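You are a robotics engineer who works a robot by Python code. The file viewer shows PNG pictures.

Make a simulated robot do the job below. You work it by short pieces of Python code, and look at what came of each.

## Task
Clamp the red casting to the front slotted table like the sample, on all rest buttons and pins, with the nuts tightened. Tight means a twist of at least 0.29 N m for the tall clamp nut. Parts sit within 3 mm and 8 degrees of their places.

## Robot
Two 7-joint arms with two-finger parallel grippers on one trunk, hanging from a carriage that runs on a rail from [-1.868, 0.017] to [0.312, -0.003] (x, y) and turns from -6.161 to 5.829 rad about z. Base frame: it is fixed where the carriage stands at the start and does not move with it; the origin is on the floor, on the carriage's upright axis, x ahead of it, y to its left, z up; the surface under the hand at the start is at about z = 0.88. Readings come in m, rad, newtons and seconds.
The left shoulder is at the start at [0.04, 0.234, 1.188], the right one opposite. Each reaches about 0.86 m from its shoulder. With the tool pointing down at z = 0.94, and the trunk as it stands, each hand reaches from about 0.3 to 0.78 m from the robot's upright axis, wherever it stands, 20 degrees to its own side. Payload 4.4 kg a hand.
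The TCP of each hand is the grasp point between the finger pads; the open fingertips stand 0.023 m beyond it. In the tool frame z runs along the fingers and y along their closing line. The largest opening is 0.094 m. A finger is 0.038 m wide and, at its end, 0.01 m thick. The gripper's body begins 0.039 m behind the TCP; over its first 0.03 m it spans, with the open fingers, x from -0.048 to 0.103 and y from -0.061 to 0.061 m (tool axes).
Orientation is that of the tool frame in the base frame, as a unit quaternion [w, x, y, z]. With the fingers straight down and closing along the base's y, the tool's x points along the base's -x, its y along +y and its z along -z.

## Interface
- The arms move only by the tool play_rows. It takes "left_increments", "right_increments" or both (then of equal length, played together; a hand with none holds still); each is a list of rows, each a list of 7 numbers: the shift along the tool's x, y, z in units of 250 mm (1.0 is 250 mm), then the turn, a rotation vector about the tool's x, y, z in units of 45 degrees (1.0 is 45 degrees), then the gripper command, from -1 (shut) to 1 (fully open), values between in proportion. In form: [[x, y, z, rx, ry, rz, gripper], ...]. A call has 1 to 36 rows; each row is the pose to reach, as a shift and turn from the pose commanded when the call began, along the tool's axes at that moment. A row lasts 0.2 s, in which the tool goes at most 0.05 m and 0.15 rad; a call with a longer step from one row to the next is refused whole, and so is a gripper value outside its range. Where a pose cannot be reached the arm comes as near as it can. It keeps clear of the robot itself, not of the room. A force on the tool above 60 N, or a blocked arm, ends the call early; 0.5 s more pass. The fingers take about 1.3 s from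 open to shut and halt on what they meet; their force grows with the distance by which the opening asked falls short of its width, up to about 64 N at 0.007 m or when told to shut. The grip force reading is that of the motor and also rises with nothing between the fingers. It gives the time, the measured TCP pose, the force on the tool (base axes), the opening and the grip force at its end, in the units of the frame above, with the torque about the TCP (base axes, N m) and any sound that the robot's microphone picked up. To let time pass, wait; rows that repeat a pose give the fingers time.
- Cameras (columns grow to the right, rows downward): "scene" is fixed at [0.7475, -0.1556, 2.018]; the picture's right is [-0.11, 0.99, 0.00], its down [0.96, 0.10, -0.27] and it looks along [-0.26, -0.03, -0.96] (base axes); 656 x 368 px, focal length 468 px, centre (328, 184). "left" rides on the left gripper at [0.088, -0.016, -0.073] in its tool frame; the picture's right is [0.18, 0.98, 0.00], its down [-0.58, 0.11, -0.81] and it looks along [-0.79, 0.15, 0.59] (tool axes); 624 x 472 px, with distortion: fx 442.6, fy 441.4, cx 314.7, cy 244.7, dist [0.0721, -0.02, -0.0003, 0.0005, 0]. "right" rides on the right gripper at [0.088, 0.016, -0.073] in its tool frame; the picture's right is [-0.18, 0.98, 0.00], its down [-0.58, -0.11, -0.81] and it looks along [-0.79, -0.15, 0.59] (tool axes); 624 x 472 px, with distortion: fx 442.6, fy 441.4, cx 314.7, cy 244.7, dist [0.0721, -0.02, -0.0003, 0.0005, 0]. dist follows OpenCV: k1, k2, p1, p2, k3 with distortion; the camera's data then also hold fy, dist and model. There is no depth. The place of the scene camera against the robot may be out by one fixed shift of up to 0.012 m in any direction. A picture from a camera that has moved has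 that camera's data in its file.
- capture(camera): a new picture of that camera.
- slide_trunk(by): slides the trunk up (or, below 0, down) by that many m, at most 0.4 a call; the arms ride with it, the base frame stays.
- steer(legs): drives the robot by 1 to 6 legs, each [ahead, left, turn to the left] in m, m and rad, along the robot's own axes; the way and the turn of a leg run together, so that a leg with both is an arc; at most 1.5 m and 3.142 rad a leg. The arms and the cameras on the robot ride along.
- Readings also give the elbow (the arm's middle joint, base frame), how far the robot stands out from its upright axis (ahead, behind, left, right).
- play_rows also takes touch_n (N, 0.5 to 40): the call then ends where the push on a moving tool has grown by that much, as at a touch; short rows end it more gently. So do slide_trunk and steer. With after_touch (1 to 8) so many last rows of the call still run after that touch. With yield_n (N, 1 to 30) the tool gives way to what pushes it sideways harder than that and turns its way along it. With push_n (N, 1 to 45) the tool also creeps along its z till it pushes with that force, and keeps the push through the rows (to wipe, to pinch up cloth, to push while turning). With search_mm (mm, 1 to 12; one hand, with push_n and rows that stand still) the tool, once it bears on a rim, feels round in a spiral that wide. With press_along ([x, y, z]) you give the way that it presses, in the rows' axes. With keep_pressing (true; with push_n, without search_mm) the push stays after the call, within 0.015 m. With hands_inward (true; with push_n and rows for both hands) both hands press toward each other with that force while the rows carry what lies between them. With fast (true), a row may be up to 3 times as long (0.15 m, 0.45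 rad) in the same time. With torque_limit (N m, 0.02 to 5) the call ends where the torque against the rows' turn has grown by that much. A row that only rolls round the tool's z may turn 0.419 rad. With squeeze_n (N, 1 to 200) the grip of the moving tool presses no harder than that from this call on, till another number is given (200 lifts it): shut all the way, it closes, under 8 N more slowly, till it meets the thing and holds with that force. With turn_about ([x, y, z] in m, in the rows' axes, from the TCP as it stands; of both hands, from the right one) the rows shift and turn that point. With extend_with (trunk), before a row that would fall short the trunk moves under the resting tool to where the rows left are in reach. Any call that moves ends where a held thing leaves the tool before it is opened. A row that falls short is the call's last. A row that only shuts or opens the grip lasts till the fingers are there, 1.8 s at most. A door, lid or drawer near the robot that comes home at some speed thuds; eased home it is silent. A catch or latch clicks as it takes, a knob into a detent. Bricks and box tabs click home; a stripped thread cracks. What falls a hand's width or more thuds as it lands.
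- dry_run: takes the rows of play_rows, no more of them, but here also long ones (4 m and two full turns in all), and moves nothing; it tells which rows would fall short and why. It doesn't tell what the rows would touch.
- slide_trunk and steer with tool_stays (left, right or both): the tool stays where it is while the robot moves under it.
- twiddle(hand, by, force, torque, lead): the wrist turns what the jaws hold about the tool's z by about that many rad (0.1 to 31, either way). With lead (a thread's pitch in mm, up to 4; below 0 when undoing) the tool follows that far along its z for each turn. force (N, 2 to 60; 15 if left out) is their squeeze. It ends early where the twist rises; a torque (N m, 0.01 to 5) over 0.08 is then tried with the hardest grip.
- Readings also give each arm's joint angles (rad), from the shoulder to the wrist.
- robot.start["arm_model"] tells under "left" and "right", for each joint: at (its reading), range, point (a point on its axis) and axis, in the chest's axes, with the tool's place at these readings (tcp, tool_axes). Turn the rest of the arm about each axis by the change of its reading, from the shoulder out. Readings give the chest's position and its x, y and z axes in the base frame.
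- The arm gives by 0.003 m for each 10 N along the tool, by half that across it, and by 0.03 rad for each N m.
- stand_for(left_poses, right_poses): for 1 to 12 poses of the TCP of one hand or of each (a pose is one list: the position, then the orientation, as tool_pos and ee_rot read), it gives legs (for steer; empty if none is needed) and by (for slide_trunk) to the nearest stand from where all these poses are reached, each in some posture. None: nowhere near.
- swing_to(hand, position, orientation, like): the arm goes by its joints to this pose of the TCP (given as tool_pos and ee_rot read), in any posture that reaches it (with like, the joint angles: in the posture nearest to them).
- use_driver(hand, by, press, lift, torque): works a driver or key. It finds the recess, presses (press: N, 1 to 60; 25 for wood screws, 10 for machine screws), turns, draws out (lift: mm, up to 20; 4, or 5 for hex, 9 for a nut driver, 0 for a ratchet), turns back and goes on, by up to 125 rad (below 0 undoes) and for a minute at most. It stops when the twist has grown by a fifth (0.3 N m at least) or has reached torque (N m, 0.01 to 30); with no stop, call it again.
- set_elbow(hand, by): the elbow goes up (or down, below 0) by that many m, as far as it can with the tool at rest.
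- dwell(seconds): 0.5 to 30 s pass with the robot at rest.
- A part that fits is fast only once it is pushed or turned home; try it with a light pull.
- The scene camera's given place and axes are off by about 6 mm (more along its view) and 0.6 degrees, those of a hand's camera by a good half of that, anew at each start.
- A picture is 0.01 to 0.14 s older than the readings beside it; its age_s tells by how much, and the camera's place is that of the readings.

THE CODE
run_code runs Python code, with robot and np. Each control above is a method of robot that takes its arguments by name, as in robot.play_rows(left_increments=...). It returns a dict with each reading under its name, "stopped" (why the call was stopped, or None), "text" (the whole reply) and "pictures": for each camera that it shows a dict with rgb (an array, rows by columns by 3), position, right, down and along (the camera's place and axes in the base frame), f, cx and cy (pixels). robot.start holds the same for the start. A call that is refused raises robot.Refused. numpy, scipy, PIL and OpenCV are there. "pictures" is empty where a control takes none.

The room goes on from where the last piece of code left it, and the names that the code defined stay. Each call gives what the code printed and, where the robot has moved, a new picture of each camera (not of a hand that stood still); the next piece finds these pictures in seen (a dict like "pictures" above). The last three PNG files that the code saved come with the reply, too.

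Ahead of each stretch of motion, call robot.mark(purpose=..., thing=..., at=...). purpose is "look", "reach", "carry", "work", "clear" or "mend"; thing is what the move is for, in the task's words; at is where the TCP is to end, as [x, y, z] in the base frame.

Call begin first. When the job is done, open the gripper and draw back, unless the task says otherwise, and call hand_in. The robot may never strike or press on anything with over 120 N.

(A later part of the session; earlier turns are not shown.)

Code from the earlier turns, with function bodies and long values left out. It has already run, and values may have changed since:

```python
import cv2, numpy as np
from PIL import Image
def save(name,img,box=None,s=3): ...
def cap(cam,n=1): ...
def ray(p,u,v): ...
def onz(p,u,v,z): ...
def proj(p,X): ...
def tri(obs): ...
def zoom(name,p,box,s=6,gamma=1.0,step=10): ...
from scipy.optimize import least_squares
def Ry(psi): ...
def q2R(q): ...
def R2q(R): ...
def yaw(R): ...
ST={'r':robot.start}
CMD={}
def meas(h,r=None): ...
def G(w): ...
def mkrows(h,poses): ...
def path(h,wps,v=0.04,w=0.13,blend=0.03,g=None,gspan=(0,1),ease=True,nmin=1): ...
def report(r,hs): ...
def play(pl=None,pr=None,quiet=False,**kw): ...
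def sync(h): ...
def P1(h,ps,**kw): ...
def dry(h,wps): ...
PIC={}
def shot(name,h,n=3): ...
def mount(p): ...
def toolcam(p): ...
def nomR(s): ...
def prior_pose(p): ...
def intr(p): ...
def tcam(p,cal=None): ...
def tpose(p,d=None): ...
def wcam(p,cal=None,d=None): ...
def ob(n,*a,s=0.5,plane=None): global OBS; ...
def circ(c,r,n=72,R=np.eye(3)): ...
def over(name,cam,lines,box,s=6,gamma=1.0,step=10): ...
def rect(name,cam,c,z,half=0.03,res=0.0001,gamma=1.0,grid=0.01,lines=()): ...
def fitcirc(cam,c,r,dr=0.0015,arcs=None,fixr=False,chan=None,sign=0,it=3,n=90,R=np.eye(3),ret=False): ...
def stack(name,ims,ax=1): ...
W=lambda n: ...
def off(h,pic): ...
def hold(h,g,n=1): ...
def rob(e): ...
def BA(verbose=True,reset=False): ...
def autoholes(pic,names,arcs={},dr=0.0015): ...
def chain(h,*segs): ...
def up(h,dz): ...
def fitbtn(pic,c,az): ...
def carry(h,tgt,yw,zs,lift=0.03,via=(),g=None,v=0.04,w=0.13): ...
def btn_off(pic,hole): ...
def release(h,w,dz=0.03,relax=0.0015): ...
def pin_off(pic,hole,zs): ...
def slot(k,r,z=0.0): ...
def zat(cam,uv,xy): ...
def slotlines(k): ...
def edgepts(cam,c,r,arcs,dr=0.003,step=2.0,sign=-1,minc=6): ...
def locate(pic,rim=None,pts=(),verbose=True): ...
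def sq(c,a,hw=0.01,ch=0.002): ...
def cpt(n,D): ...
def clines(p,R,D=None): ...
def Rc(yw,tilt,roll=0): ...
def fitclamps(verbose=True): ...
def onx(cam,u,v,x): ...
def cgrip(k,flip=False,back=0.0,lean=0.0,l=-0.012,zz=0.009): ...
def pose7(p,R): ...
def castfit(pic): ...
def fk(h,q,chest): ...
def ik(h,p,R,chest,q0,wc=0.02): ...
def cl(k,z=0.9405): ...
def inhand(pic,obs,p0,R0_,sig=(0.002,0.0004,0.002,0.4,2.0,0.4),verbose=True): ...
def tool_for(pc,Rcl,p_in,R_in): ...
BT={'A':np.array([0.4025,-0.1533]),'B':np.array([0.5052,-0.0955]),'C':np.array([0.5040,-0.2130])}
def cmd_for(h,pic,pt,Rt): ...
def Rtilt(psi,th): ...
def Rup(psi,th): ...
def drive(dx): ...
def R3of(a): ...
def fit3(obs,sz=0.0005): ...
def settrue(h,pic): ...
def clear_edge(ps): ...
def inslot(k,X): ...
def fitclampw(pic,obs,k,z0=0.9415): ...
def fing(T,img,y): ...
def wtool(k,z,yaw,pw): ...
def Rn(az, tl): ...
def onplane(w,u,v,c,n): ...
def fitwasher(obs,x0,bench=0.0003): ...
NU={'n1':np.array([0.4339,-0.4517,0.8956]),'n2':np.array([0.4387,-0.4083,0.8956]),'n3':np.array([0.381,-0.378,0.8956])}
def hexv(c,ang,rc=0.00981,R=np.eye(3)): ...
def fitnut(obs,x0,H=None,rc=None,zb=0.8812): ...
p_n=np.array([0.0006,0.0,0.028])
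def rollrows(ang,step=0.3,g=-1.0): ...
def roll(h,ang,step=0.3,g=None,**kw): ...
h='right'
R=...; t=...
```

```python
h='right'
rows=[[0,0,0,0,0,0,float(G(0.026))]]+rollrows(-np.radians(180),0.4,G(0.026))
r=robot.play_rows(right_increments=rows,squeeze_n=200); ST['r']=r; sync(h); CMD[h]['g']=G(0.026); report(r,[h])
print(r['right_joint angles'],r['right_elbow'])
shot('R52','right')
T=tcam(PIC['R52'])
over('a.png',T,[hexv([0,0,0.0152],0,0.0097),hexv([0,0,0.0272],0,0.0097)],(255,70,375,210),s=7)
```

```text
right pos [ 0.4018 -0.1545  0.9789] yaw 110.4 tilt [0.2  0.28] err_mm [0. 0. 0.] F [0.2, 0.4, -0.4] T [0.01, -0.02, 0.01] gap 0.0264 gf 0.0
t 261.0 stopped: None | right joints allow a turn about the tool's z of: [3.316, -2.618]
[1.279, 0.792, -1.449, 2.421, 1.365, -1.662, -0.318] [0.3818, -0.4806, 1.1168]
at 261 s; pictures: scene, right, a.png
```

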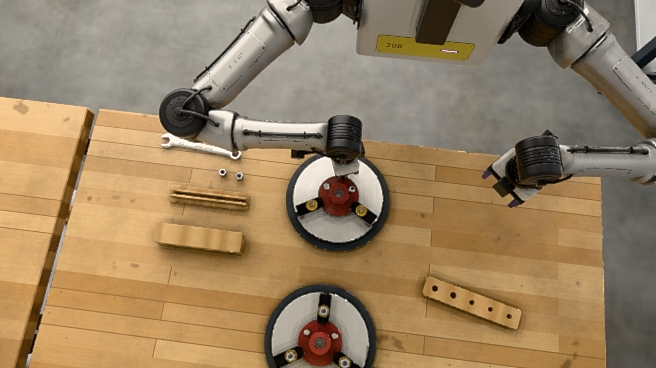

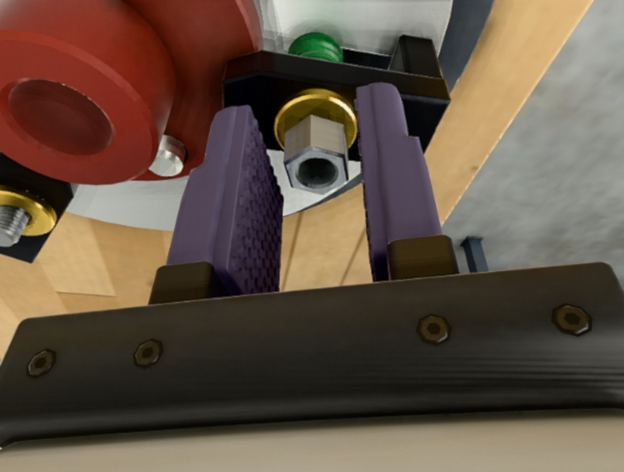

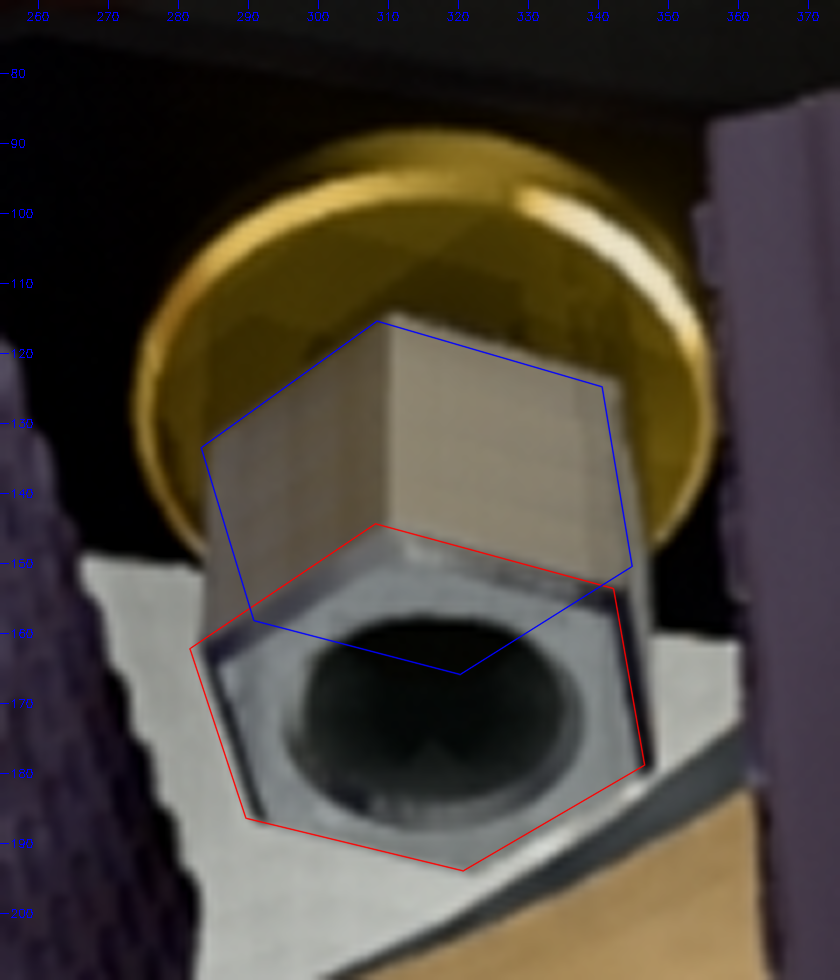

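```python
h='right'
def tw(h,by,**kw):
    r=robot.twiddle(hand=h,by=by,**kw); ST['r']=r; sync(h); CMD[h]['g']=G(r[h+'_finger_gap']); report(r,[h]); return r
r=tw(h,31,lead=1.5,torque=0.4)
print({k:v for k,v in r.items() if k not in('text','pictures') and not k.startswith('left')})
shot('R53','right')
T=tcam(PIC['R53'])
over('a.png',T,[hexv([0,0,0.0152],0,0.0097),hexv([0,0,0.0272],0,0.0097)],(255,70,375,210),s=7)
```

```text
right pos [ 0.4026 -0.1533  0.9728] yaw -60.0 tilt [-0.23 -0.4 ] err_mm [0. 0. 0.] F [1.4, 0.3, -0.9] T [0.02, -0.01, 0.0] gap 0.027 gf 0.0
t 337.9 stopped: None | fingers rolled: 21.817 / strokes: 9
{'stopped': None, 'time': 337.9, 'right_tool_pos': [0.4026, -0.1533, 0.9728], 'right_ee_rot': [0.0, 0.5, 0.866, -0.004], 'right_contact_force': [1.4, 0.3, -0.9], 'right_mean force': [0.0, 0.07, 0.07], 'right_wrist_torque': [0.02, -0.01, 0.0], 'right_finger_gap': 0.027, 'right_grip_force': 0.0, 'right_joint angles': [0.873, 0.681, -1.009, 2.41, 1.26, -2.007, 2.56], 'right_elbow': [0.3536, -0.4502, 1.0104], 'trunk travel left (down, up)': [-0.331, 0.439], 'robot x, y, heading': [0.0712, 0.0012, 0.004], 'stands out': [0.423, 0.094, 0.586, 0.529], 'chest position': [0.0685, -0.0003, 1.1933], 'chest axes': [[1.0, 0.0015, 0.0], [-0.0015, 1.0, 0.0], [0.0, 0.0, 1.0]], 'fingers rolled': 21.817, 'strokes': 9}
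at 338 s; pictures: scene, right, a.png
```

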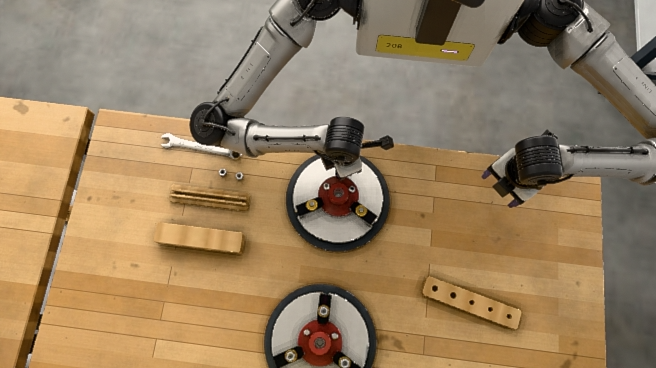

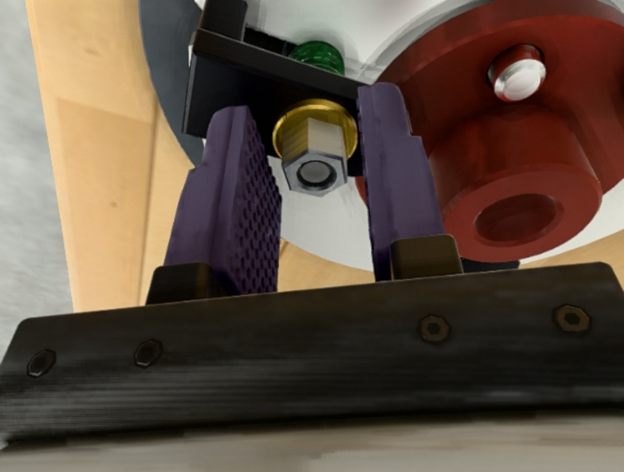

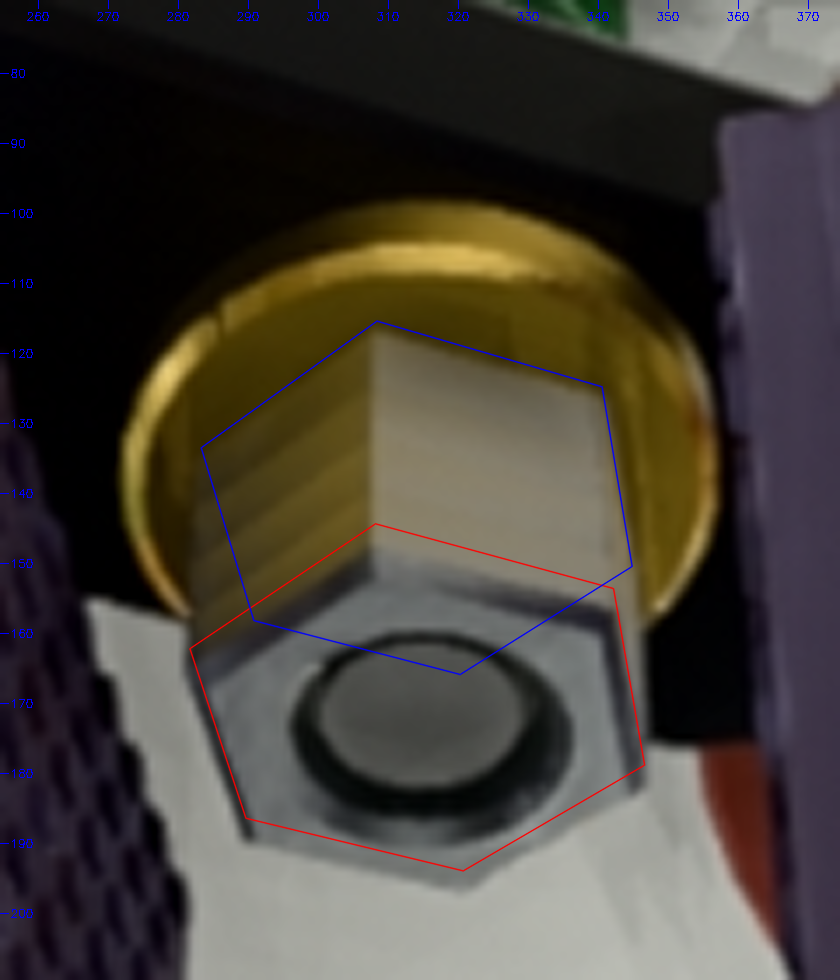

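```python
h='right'
r=tw(h,12,lead=1.5,torque=0.4)
print(r['text'][-700:])
shot('R54','right')
T=tcam(PIC['R54'])
over('a.png',T,[hexv([0,0,0.0152],0,0.0097),hexv([0,0,0.0272],0,0.0097)],(255,70,375,210),s=7)
```

```text
right pos [ 0.4016 -0.1535  0.972 ] yaw 2.2 tilt [-0.92 -0.02] err_mm [0. 0. 0.] F [-0.4, 0.7, -1.0] T [-0.01, 0.0, 0.01] gap 0.0269 gf 0.0
t 407.5 stopped: it turns too hard, or the strokes slip, at about 0.31 N m | fingers rolled: 11.292 / strokes: 7 / stopped: it turns too hard, or the strokes slip, at about 0.31 N m

right_tool_pos: [0.4016, -0.1535, 0.972]
right_ee_rot: [-0.008, -0.019, 1.0, 0.0]
right_contact_force: [-0.4, 0.7, -1.0]
right_mean force: [-0.04, -0.18, 0.16]
right_wrist_torque: [-0.01, 0.0, 0.01]
right_finger_gap: 0.0269
right_grip_force: 0.0
right_joint angles: [0.935, 0.712, -1.08, 2.407, 1.292, -1.941, 1.492]
right_elbow: [0.3583, -0.4589, 1.0257]
trunk travel left (down, up): [-0.33, 0.44]
robot x, y, heading: [0.0712, 0.0012, 0.004]
stands out: [0.423, 0.094, 0.586, 0.536]
chest position: [0.0685, -0.0003, 1.1933]
chest axes: [[1.0, 0.0015, 0.0], [-0.0015, 1.0, 0.0], [0.0, 0.0, 1.0]]
fingers rolled: 11.292
strokes: 7
stopped: it turns too hard, or the strokes slip, at about 0.31 N m
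at 408 s; pictures: scene, right, a.png
```

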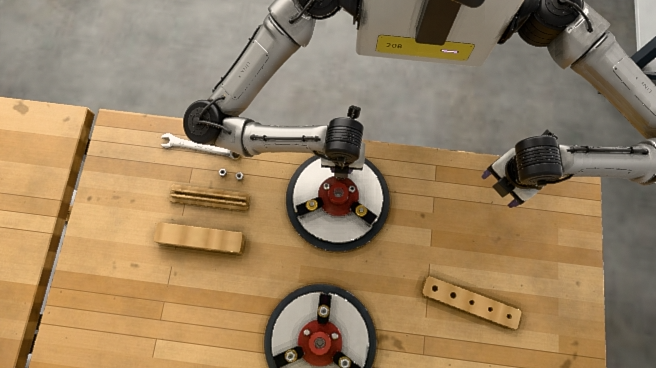

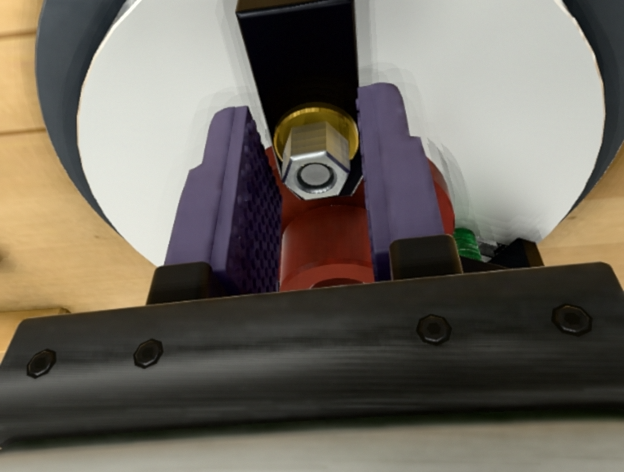

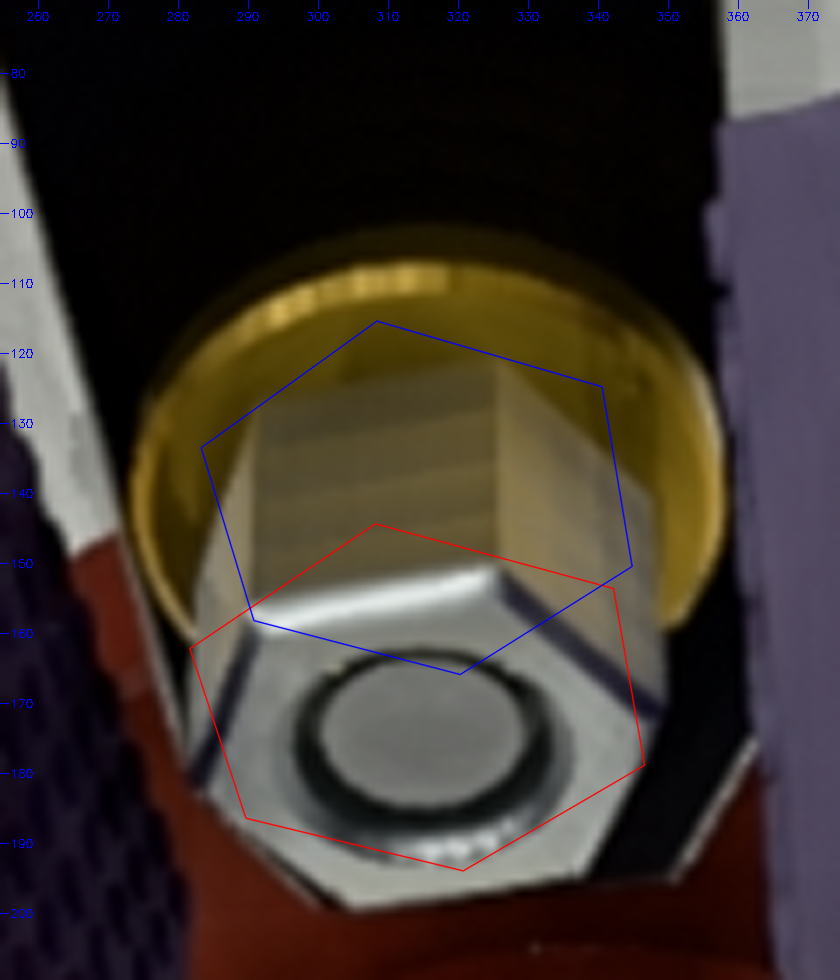

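```python
def nut_tool(pic,tp,bt=(),z0=0.0145):
    T=tcam(PIC[pic])
    def f(x):
        res=[]
        for pts,dz in((tp,0),(bt,0.0123)):
            V=proj(T,hexv([x[0],x[1],x[2]+dz],x[3],0.00972))
            for q in pts:
                d=V-q; res+=list(d[np.argmin((d**2).sum(1))])
        return np.r_[res,(x[2]-z0)/0.001]
    best=min((least_squares(f,[0,0,z0,a],x_scale=[.001,.001,.001,5]) for a in (0,20,40)),key=lambda s:s.cost)
    x=best.x; x[3]=(x[3]+30)%60-30; print(pic,'nut in tool mm',np.round(x[:3]*1000,1),'angle %.1f'%x[3],'rms %.2f'%np.sqrt(np.mean(best.fun**2))); return x
xn=nut_tool('R54',[(290.5,157.5),(326,150.3),(349.7,171),(281.3,182)],[(291,127.5),(325.7,120.5),(348,141)],z0=0.0138)
E=locate('R54',[(-150,-60),(70,150)]); t,R=tpose(PIC['R54']); print(t+R@xn[:3], inslot('A',t+R@xn[:3]))
w=W('R54')
for u,v in [(238,12),(353,0),(358,70)]: print(inslot('A',onz(w,u,v,0.9415)))
```

```text
R54 nut in tool mm [-0.3  0.  13.2] angle 27.6 rms 0.37
R54 d [ 0.2  0.1  0.4 -0.   0.5  0. ] n 73 rim rms mm 0.12 pts [] tcp [ 0.4023 -0.1534  0.9726]
[ 0.4024 -0.1533  0.9594] [67.6 -0.  50.9]
[105.5  13.2  33. ]
[104.5 -13.8  33. ]
[ 87.  -14.1  33. ]
at 408 s; pictures: none, as the robot has not moved
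```

```python
h='right'
a=np.radians(xn[3]-60)/(np.pi/4); g=float(G(0.026))
rows=[[0,0,0.0015/0.25*(i+1)/4,0,0,a*(i+1)/4,g] for i in range(4)]; rows+=[rows[-1][:6]+[-1.0]]
r=robot.play_rows(right_increments=rows); ST['r']=r; sync(h); CMD[h]['g']=-1.0; report(r,[h])
shot('R55','right')
r=roll(h,0.7,step=0.035,torque_limit=0.4)
shot('R56','right')
Image.fromarray(np.hstack([zoom(None,PIC[k],(255,80,375,210),s=6,gamma=0.8) for k in ['R55','R56']])).save('a.png')
```

```text
right pos [ 0.4007 -0.1552  0.9705] yaw 34.7 tilt [-0.73 -0.35] err_mm [0. 0. 0.] F [0.8, -0.5, -0.8] T [0.0, 0.0, 0.0] gap 0.0158 gf 64.2
t 410.0 stopped: None | right joints allow a turn about the tool's z of: [2.094, -4.014]
right pos [ 0.4006 -0.1549  0.9705] yaw 8.4 tilt [-0.91 -0.07] err_mm [0. 0. 0.] F [-0.7, 0.7, 0.2] T [0.02, 0.03, -0.18] gap 0.0157 gf 64.1
t 414.9 stopped: stopped in row 15 (right hand): the torque grew by the amount asked; the commanded pose is now the measured one | right joints allow a turn about the tool's z of: [1.571, -4.363] / stopped in row 15 (right hand): the torque grew by the amount asked; the commanded pose is now the measured one
at 415 s; pictures: scene, right, a.png
```

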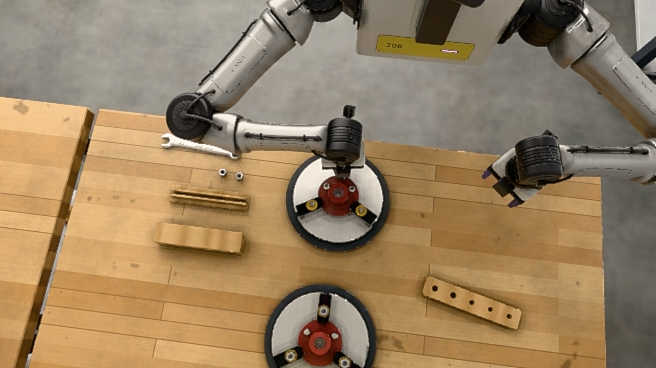

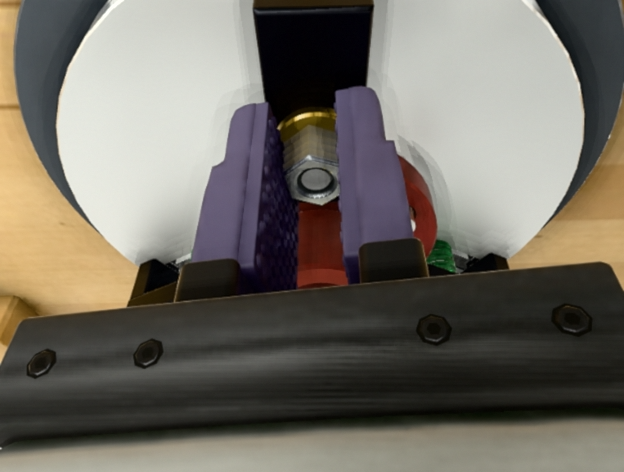

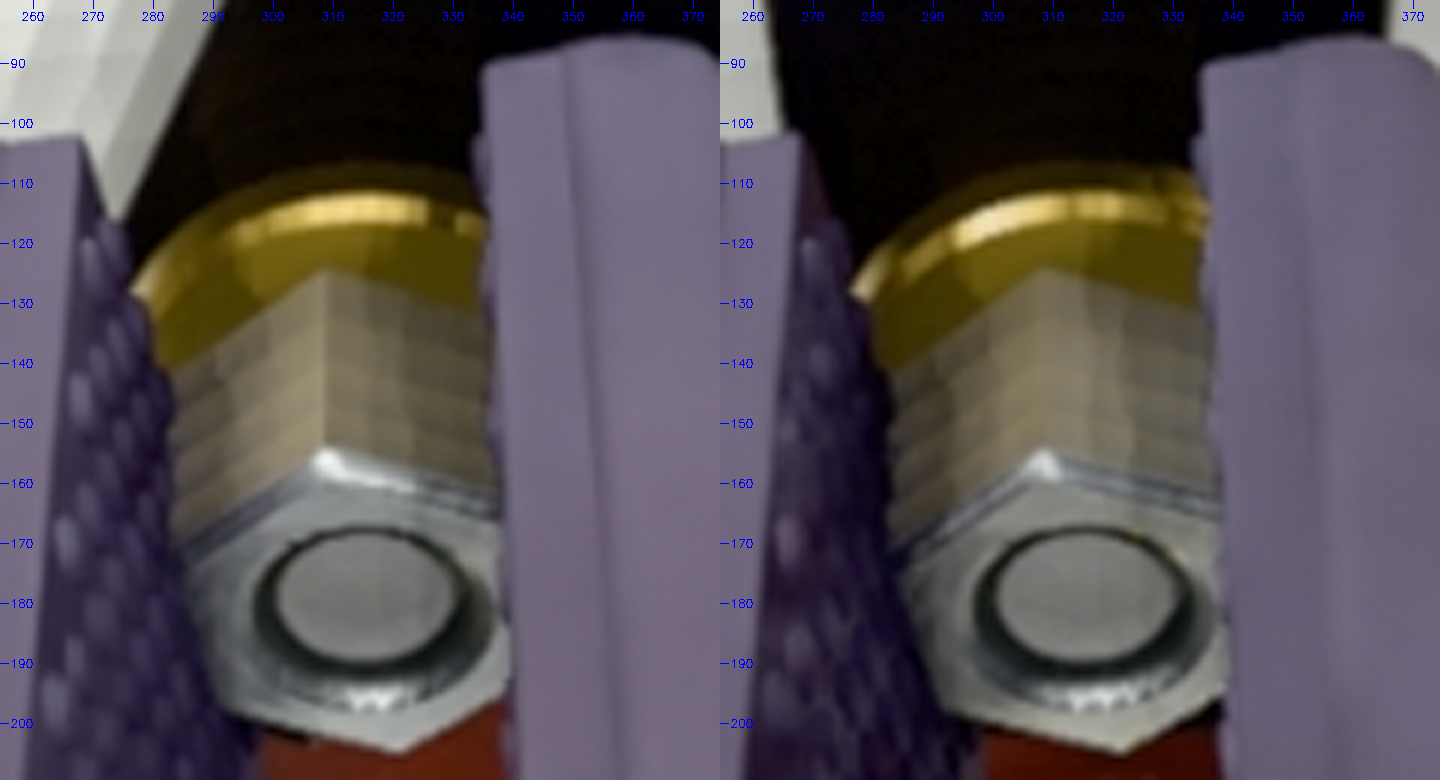

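```python
h='right'
rows=rollrows(0.08,0.04); rows+=[rows[-1]]*2
r=robot.play_rows(right_increments=rows,torque_limit=0.9); ST['r']=r; sync(h); report(r,[h])
```

```text
right pos [ 0.4005 -0.1549  0.9705] yaw 4.5 tilt [-1.03 -0.04] err_mm [0. 0. 0.] F [1.0, 0.1, 0.5] T [0.02, -0.01, 0.2] gap 0.0157 gf 63.9
t 416.2 stopped: None | right joints allow a turn about the tool's z of: [1.571, -4.538]
at 416 s; pictures: scene, right
```

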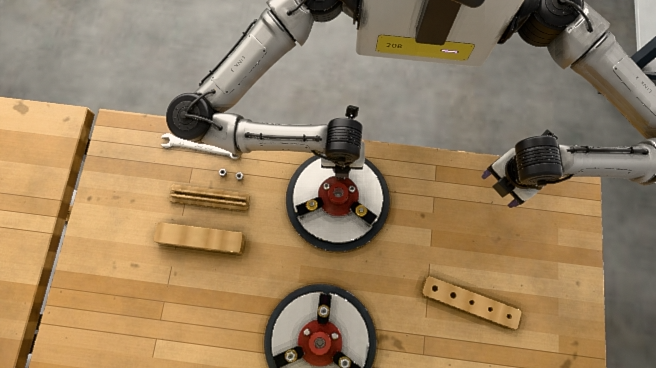

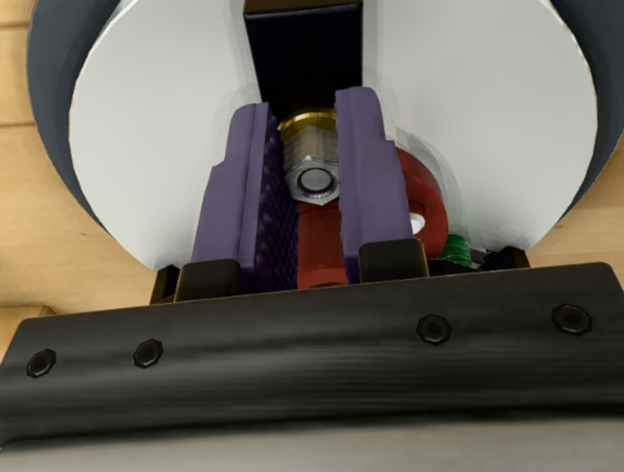

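```python
h='right'
shot('R57','right')
rows=rollrows(0.12,0.04)
r=robot.play_rows(right_increments=rows,torque_limit=0.6); ST['r']=r; sync(h); report(r,[h])
shot('R58','right')
Image.fromarray(np.hstack([zoom(None,PIC[k],(275,105,355,210),s=6,gamma=0.8) for k in ['R56','R57','R58']])).save('a.png')
```

```text
right pos [ 0.4005 -0.1548  0.9705] yaw -1.8 tilt [-1.03 -0.1 ] err_mm [0. 0. 0.] F [-0.3, -1.1, 0.4] T [-0.05, 0.02, 0.39] gap 0.0157 gf 64.3
t 417.1 stopped: None | right joints allow a turn about the tool's z of: [1.396, -4.712]
at 417 s; pictures: scene, right, a.png
```

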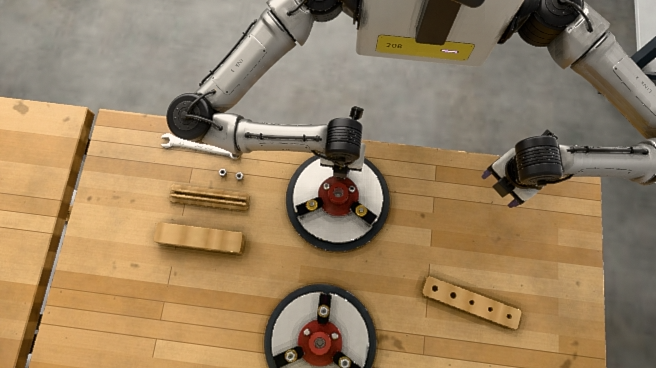

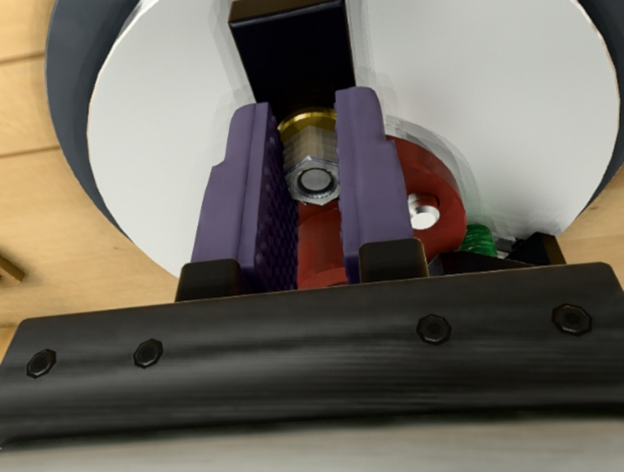

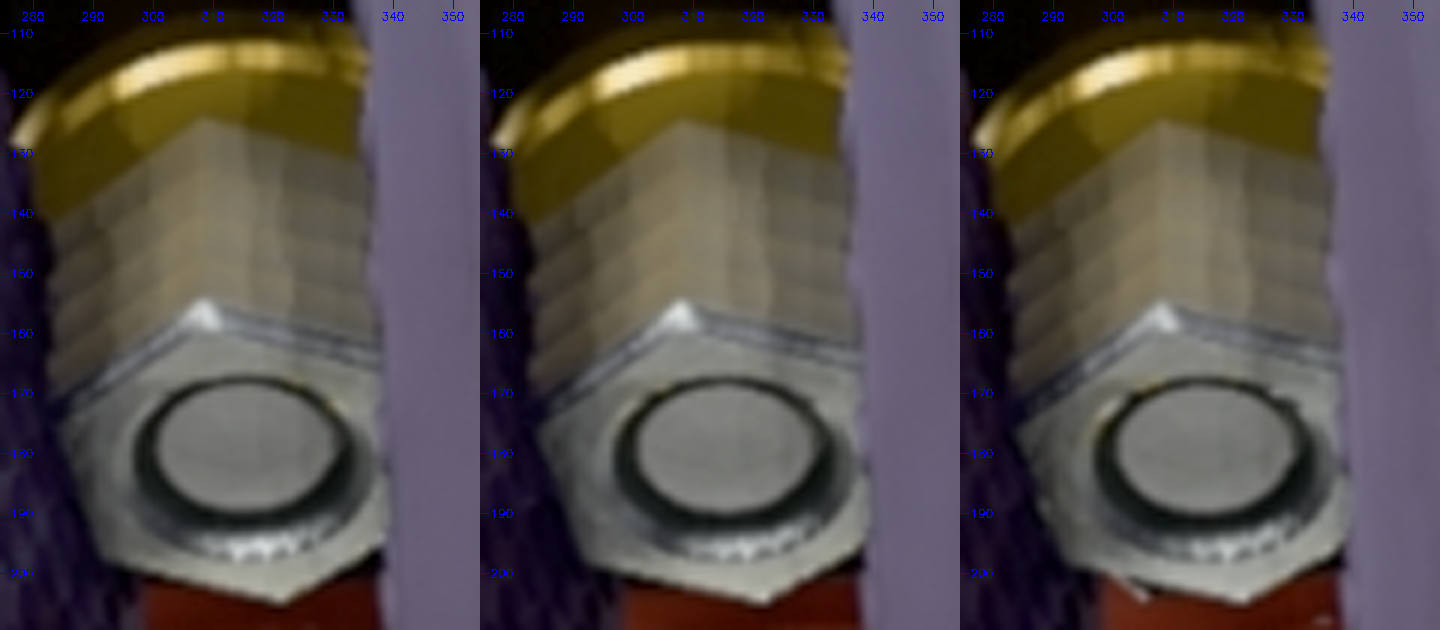

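```python
h='right'
p=CMD[h]['p']
robot.mark(purpose='clear',thing='nut',at=[float(p[0]),float(p[1]),float(p[2]+0.035)])
r=P1(h,chain(h,lambda:hold(h,G(0.030)),lambda:path(h,[(up(h,0.035),None)],v=0.025)))
shot('R59','right')
NU['n2']=np.array([0.4392,-0.4079,0.894])
robot.mark(purpose='reach',thing='nut',at=[0.4392,-0.4079,0.9076])
r=P1(h,path(h,[((0.42,-0.30,1.005),55),((0.4385,-0.402,0.975),95),((0.4392,-0.4079,0.936),101.1)],v=0.04,w=0.14,blend=0.05,g=G(0.028)))
shot('R60','right')
w=W('R60'); print(tpose(PIC['R60'])[0],off(h,'R60'))
over('a.png',w,[hexv([0.4392,-0.4079,0.8932],41.1,0.0097),hexv([0.4392,-0.4079,0.8812],41.1,0.0097)],(250,30,370,150),s=8)
Image.fromarray(PIC['R59']['rgb']).save('b.png')
```

```text
right pos [ 0.4014 -0.1547  1.0045] yaw -2.4 tilt [-1.03  0.14] err_mm [ 0.9  0.1 -1. ] F [0.6, 0.1, -0.2] T [-0.06, 0.0, 0.01] gap 0.0298 gf 0.0
t 418.4 stopped: None | right joints allow a turn about the tool's z of: [1.396, -4.538]
right pos [ 0.4361 -0.4074  0.9364] yaw 100.4 tilt [-0.25  0.06] err_mm [-3.1  0.5  0.4] F [0.0, 0.0, 0.2] T [-0.01, 0.02, 0.0] gap 0.0276 gf 0.0
t 421.5 stopped: None | right joints allow a turn about the tool's z of: [4.014, -1.92]
[ 0.4363 -0.4072  0.9363] [ 0.0029 -0.0007 -0.0003]
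at 422 s; pictures: scene, right, a.png, b.png
```

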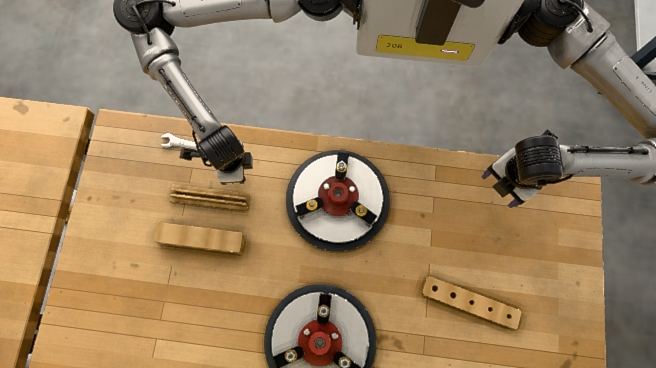

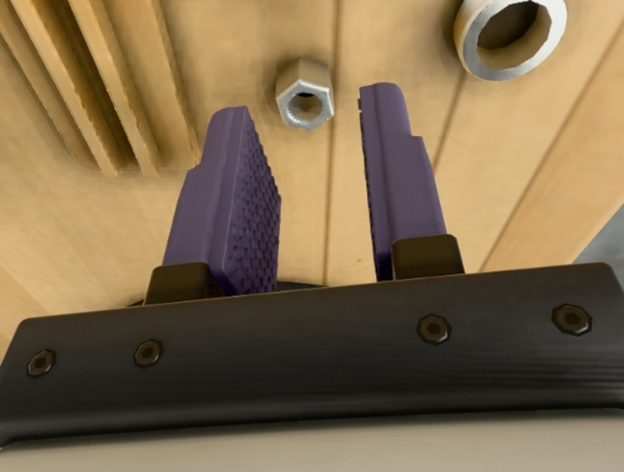

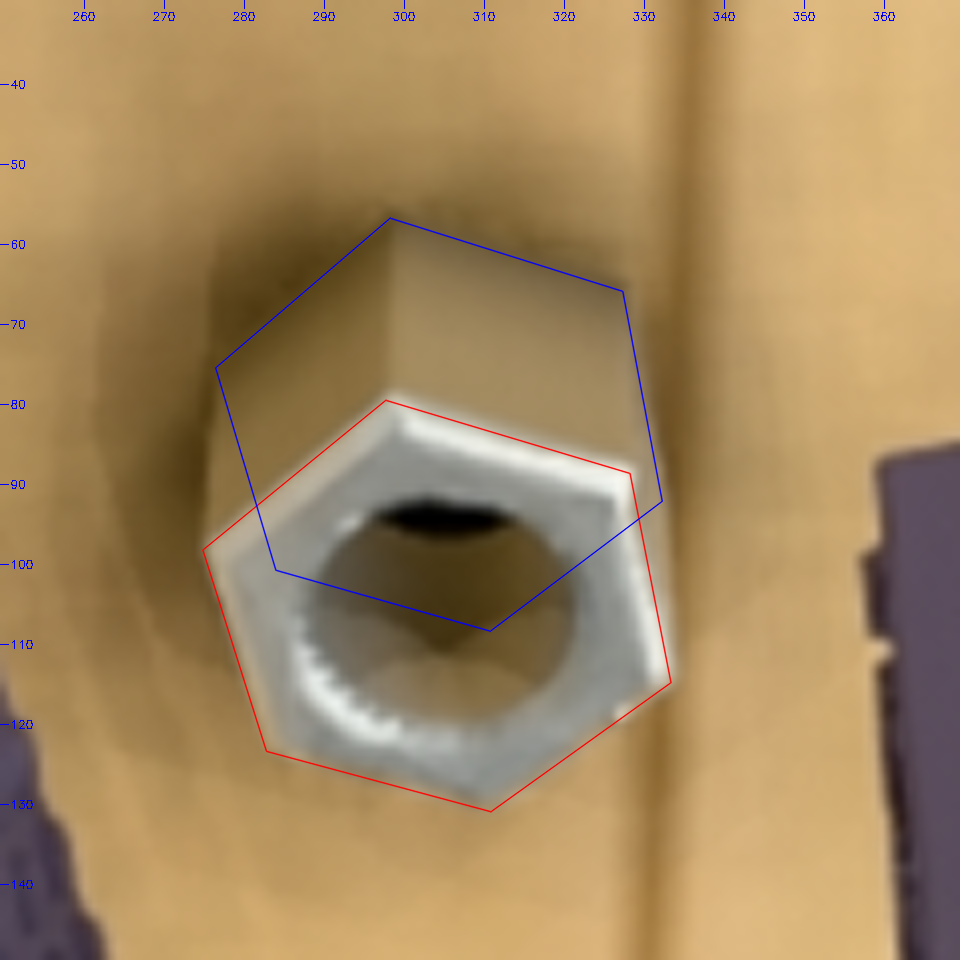

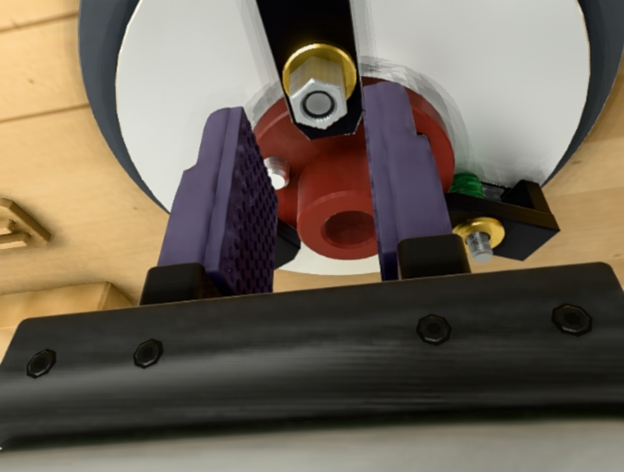

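```python
h='right'
x2=fitnut([('R60',[(298.2,78.3),(328.5,87.8),(333.7,114.3),(310.8,130.3),(283,122.8),(274.8,97.3)],[(298.6,56),(327.6,65.3),(276.3,74.5)])],NU['n2'],H=0.012,rc=0.0097)
tp,Rt=cmd_for(h,'R60',np.array([x2[0],x2[1],0.9076]),Ry(x2[2]+60))
r=P1(h,path(h,[(tp,Rt)],v=0.012))
shot('R61','right'); t,R=tpose(PIC['R61']); print(t, R.T@(np.r_[x2[:2],0.8932]-t))
T=tcam(PIC['R61'])
over('a.png',T,[hexv([0,0,t[2]-0.8933],0,0.0097),hexv([0,0,t[2]-0.8810],0,0.0097)],(255,100,375,220),s=8)
```

```text
[ 0.4391 -0.4082 40.8223  0.0135  0.0098] rms px 0.15
right pos [ 0.4405 -0.4083  0.9072] yaw 100.7 tilt [0.23 0.1 ] err_mm [-1.6  0.6 -0.1] F [0.6, -0.2, 0.8] T [0.01, 0.0, 0.0] gap 0.0276 gf 0.1
t 422.7 stopped: None | right joints allow a turn about the tool's z of: [4.014, -1.92]
[ 0.4398 -0.4083  0.9068] [-0.0002  0.0007  0.0136]
at 423 s; pictures: scene, right, a.png
```

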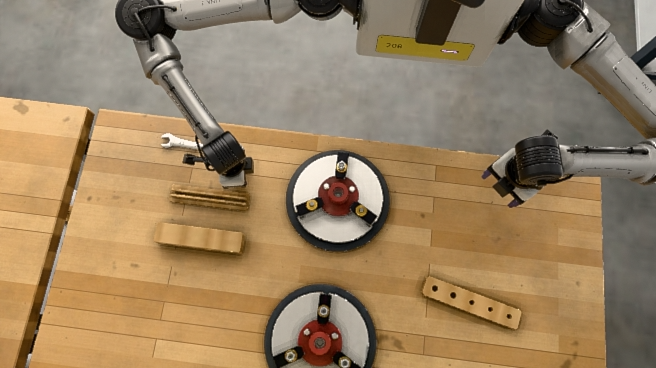

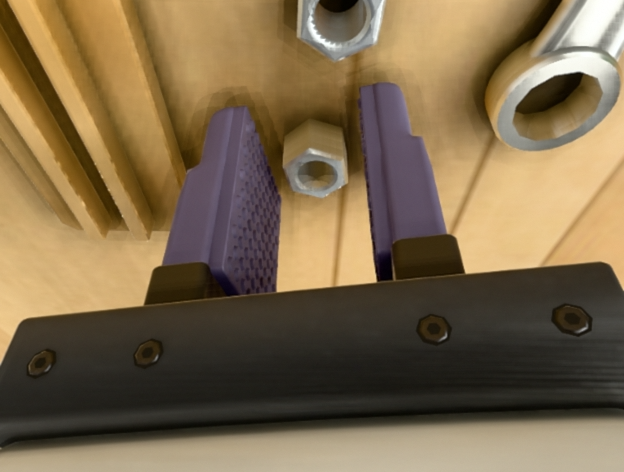

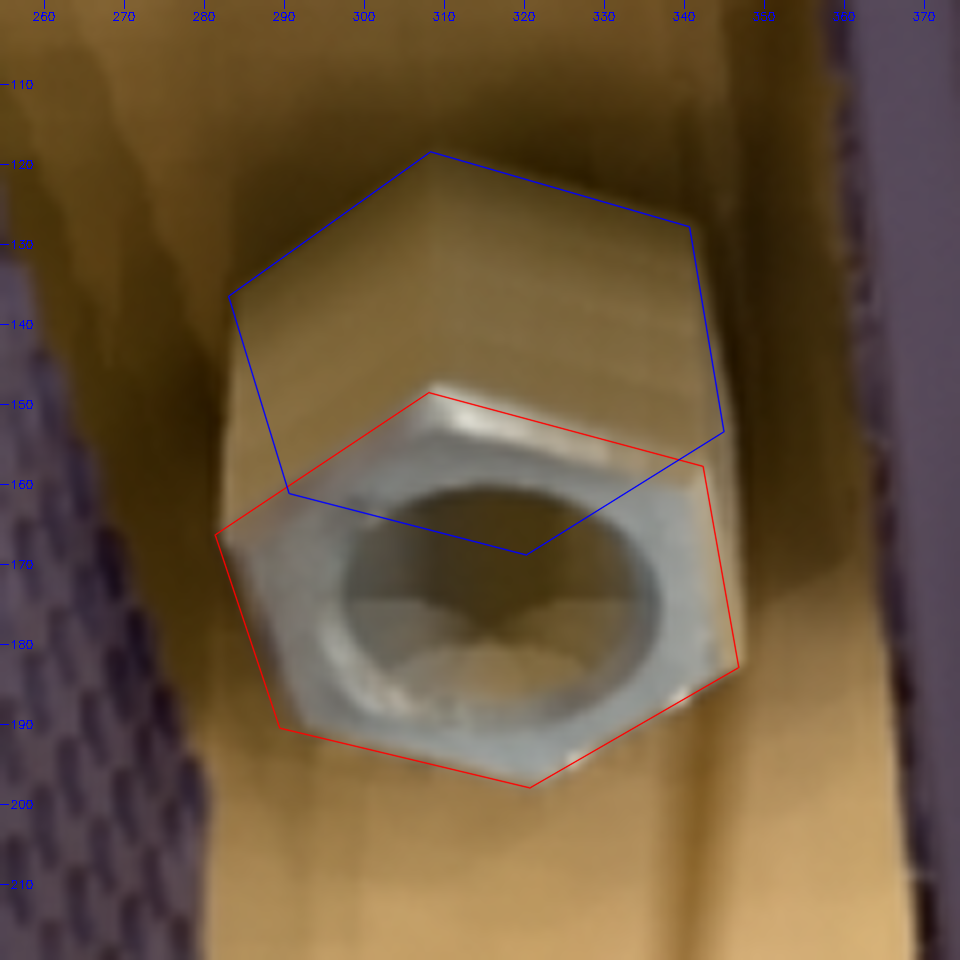

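```python
h='right'
GN=float(G(0.0135))
r=P1(h,hold(h,GN))
robot.mark(purpose='carry',thing='nut',at=[0.5039,-0.2131,0.979])
p_n=np.array([0.0002,0.0,0.0267])
tg=np.r_[BT['C'],0.9575+0.0267+0.022]
ps=chain(h,lambda:path(h,[(up(h,0.03),None)],v=0.02,ease=False),lambda:path(h,[((0.447,-0.385,0.998),120),((0.497,-0.235,1.01),176),(tg,185)],v=0.04,w=0.14,blend=0.05))
r=P1(h,ps)
shot('R62','right')
```

```text
right pos [ 0.4404 -0.4085  0.9072] yaw 100.7 tilt [0.23 0.1 ] err_mm [-1.7  0.4 -0.1] F [-0.5, 0.2, -0.5] T [0.02, 0.01, -0.01] gap 0.0163 gf 23.9
t 423.7 stopped: None | right joints allow a turn about the tool's z of: [4.014, -1.92]
right pos [ 0.5037 -0.2141  1.0057] yaw -175.8 tilt [0.34 0.13] err_mm [-0.2 -1.  -0.5] F [0.7, 0.9, -0.3] T [-0.04, -0.02, -0.02] gap 0.0163 gf 24.6
t 427.1 stopped: None | right joints allow a turn about the tool's z of: [5.061, -0.873]
at 427 s; pictures: scene, right
```

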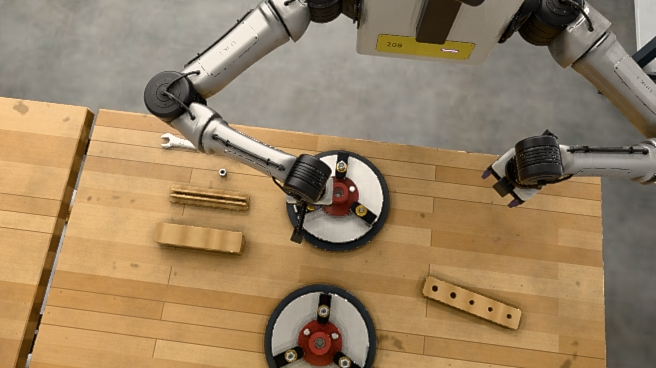

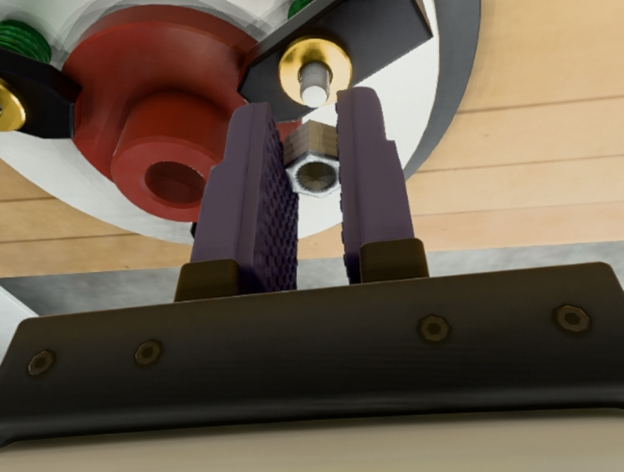

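```python
E=locate('R62',[(-105,-78),(100,160)])
w=W('R62'); T=tcam(PIC['R62'])
cb,rb,eb=fitcirc(w,np.r_[BT['C'],0.9575],0.004,dr=0.0012); print('bolt',cb,rb,eb)
cw,rw,ew=fitcirc(w,np.r_[BT['C'],0.9462],0.0122,dr=0.0015); print('washer',cw,rw,ew)
t,R=tpose(PIC['R62']); print(off('right','R62'))
n0=np.array([0.0002,0,0.0138])
over('a.png',w,[circ(cb,rb),circ(cw,rw),hexv(t+R@n0,0,0.0097,R),hexv(t+R@(n0+[0,0,0.0123]),0,0.0097,R)],(245,25,395,205),s=6,gamma=1.0)
rows=[[0,0,0,0,0,float(a/(np.pi/4)),GN] for a in list(np.linspace(0.38,4.19,11))+list(np.linspace(3.81,0,11))]
print(robot.dry_run(right_increments=rows)['text'])
```

```text
R62 d [ 0.   1.3  0.6  0.4 -0.3 -0.1] n 43 rim rms mm 0.16 pts [] tcp [ 0.5039 -0.2134  1.0072]
bolt [ 0.5038 -0.2131  0.9575] 0.004048273796408584 6.254771736554374e-05
washer [ 0.5045 -0.2135  0.9462] 0.012452083228178227 8.100426961942919e-05
[ 0.      0.0003 -0.001 ]
every row is in reach
at 427 s; pictures: scene, a.png
```

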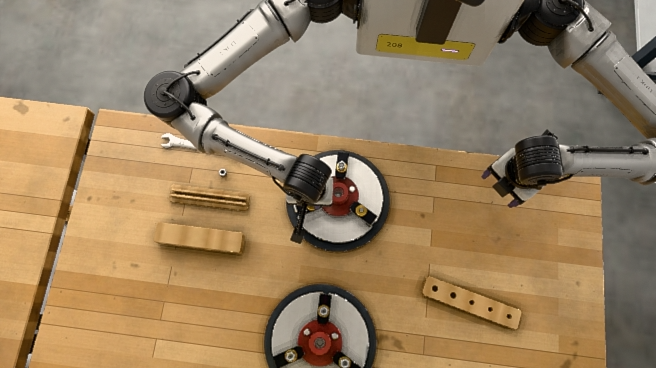

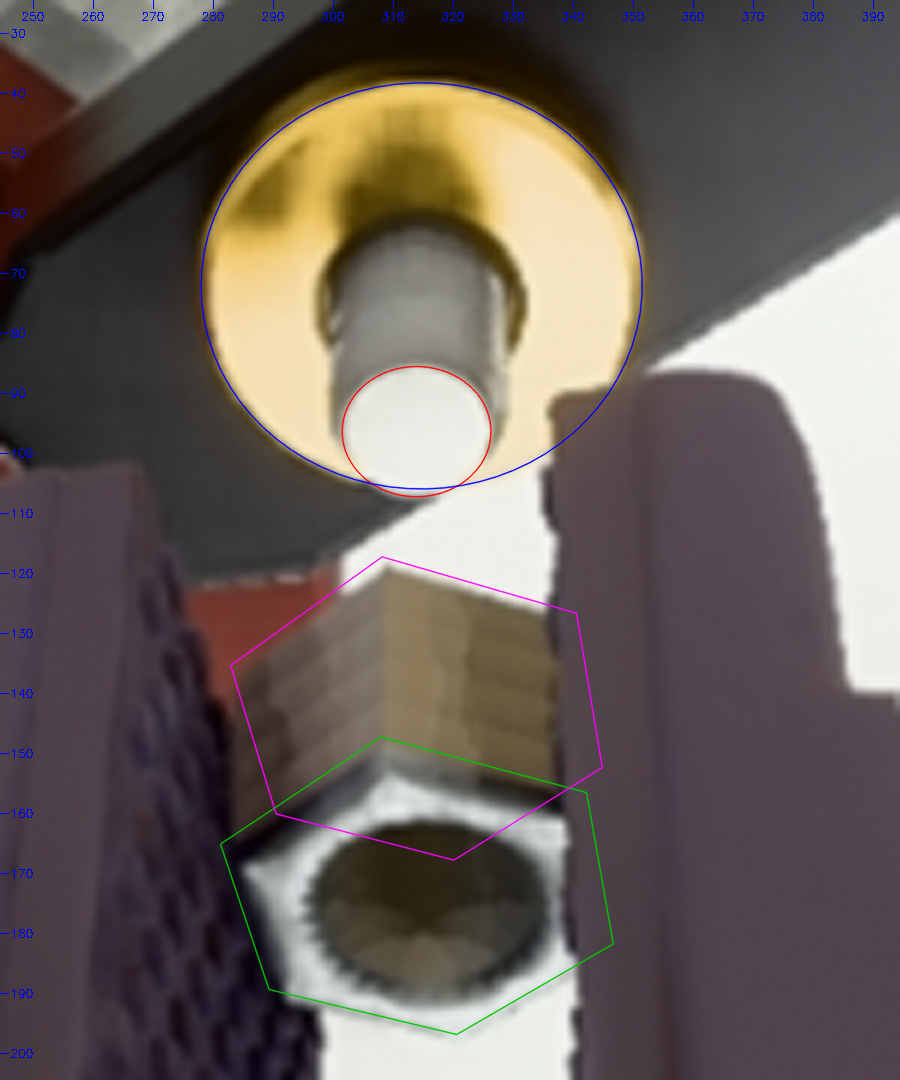

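```python
h='right'
BT['C']=np.array([0.5038,-0.2131])
p_n=np.array([-0.0002,0.0001,0.0266])
w1_=cmd_for(h,'R62',*wtool('C',0.964,185,p_n)); w2_=cmd_for(h,'R62',*wtool('C',0.9505,185,p_n))
r=P1(h,chain(h,lambda:path(h,[w1_],v=0.005,ease=False),lambda:path(h,[w2_],v=0.003,ease=False)),touch_n=4)
shot('R63','right'); E=locate('R63',[(-120,-85),(110,160)])
t,R=tpose(PIC['R63']); print('nut bottom',t+R@p_n)
zoom('a.png',PIC['R63'],(245,40,395,205),s=6)
```

```text
right pos [ 0.5041 -0.2134  0.979 ] yaw -174.8 tilt [-0.34 -0.02] err_mm [ 0.1 -0.7  2.9] F [0.0, -0.1, 1.0] T [0.02, 0.0, -0.01] gap 0.0163 gf 24.1
t 429.7 stopped: stopped in row 9 (right hand): the force on the tool changed by as much as was asked; the commanded pose now lies on the row's line, as far along as the tool got | right joints allow a turn about the tool's z of: [5.061, -0.873] / stopped in row 9 (right hand): the force on the tool changed by as much as was asked; the commanded pose now lies on the row's line, as far along as the tool got
R63 d [-0.2  0.7  0.7  0.2 -0.2 -0. ] n 34 rim rms mm 0.20 pts [] tcp [ 0.5047 -0.2132  0.9793]
nut bottom [ 0.5044 -0.2133  0.9527]
at 430 s; pictures: scene, right, a.png
```

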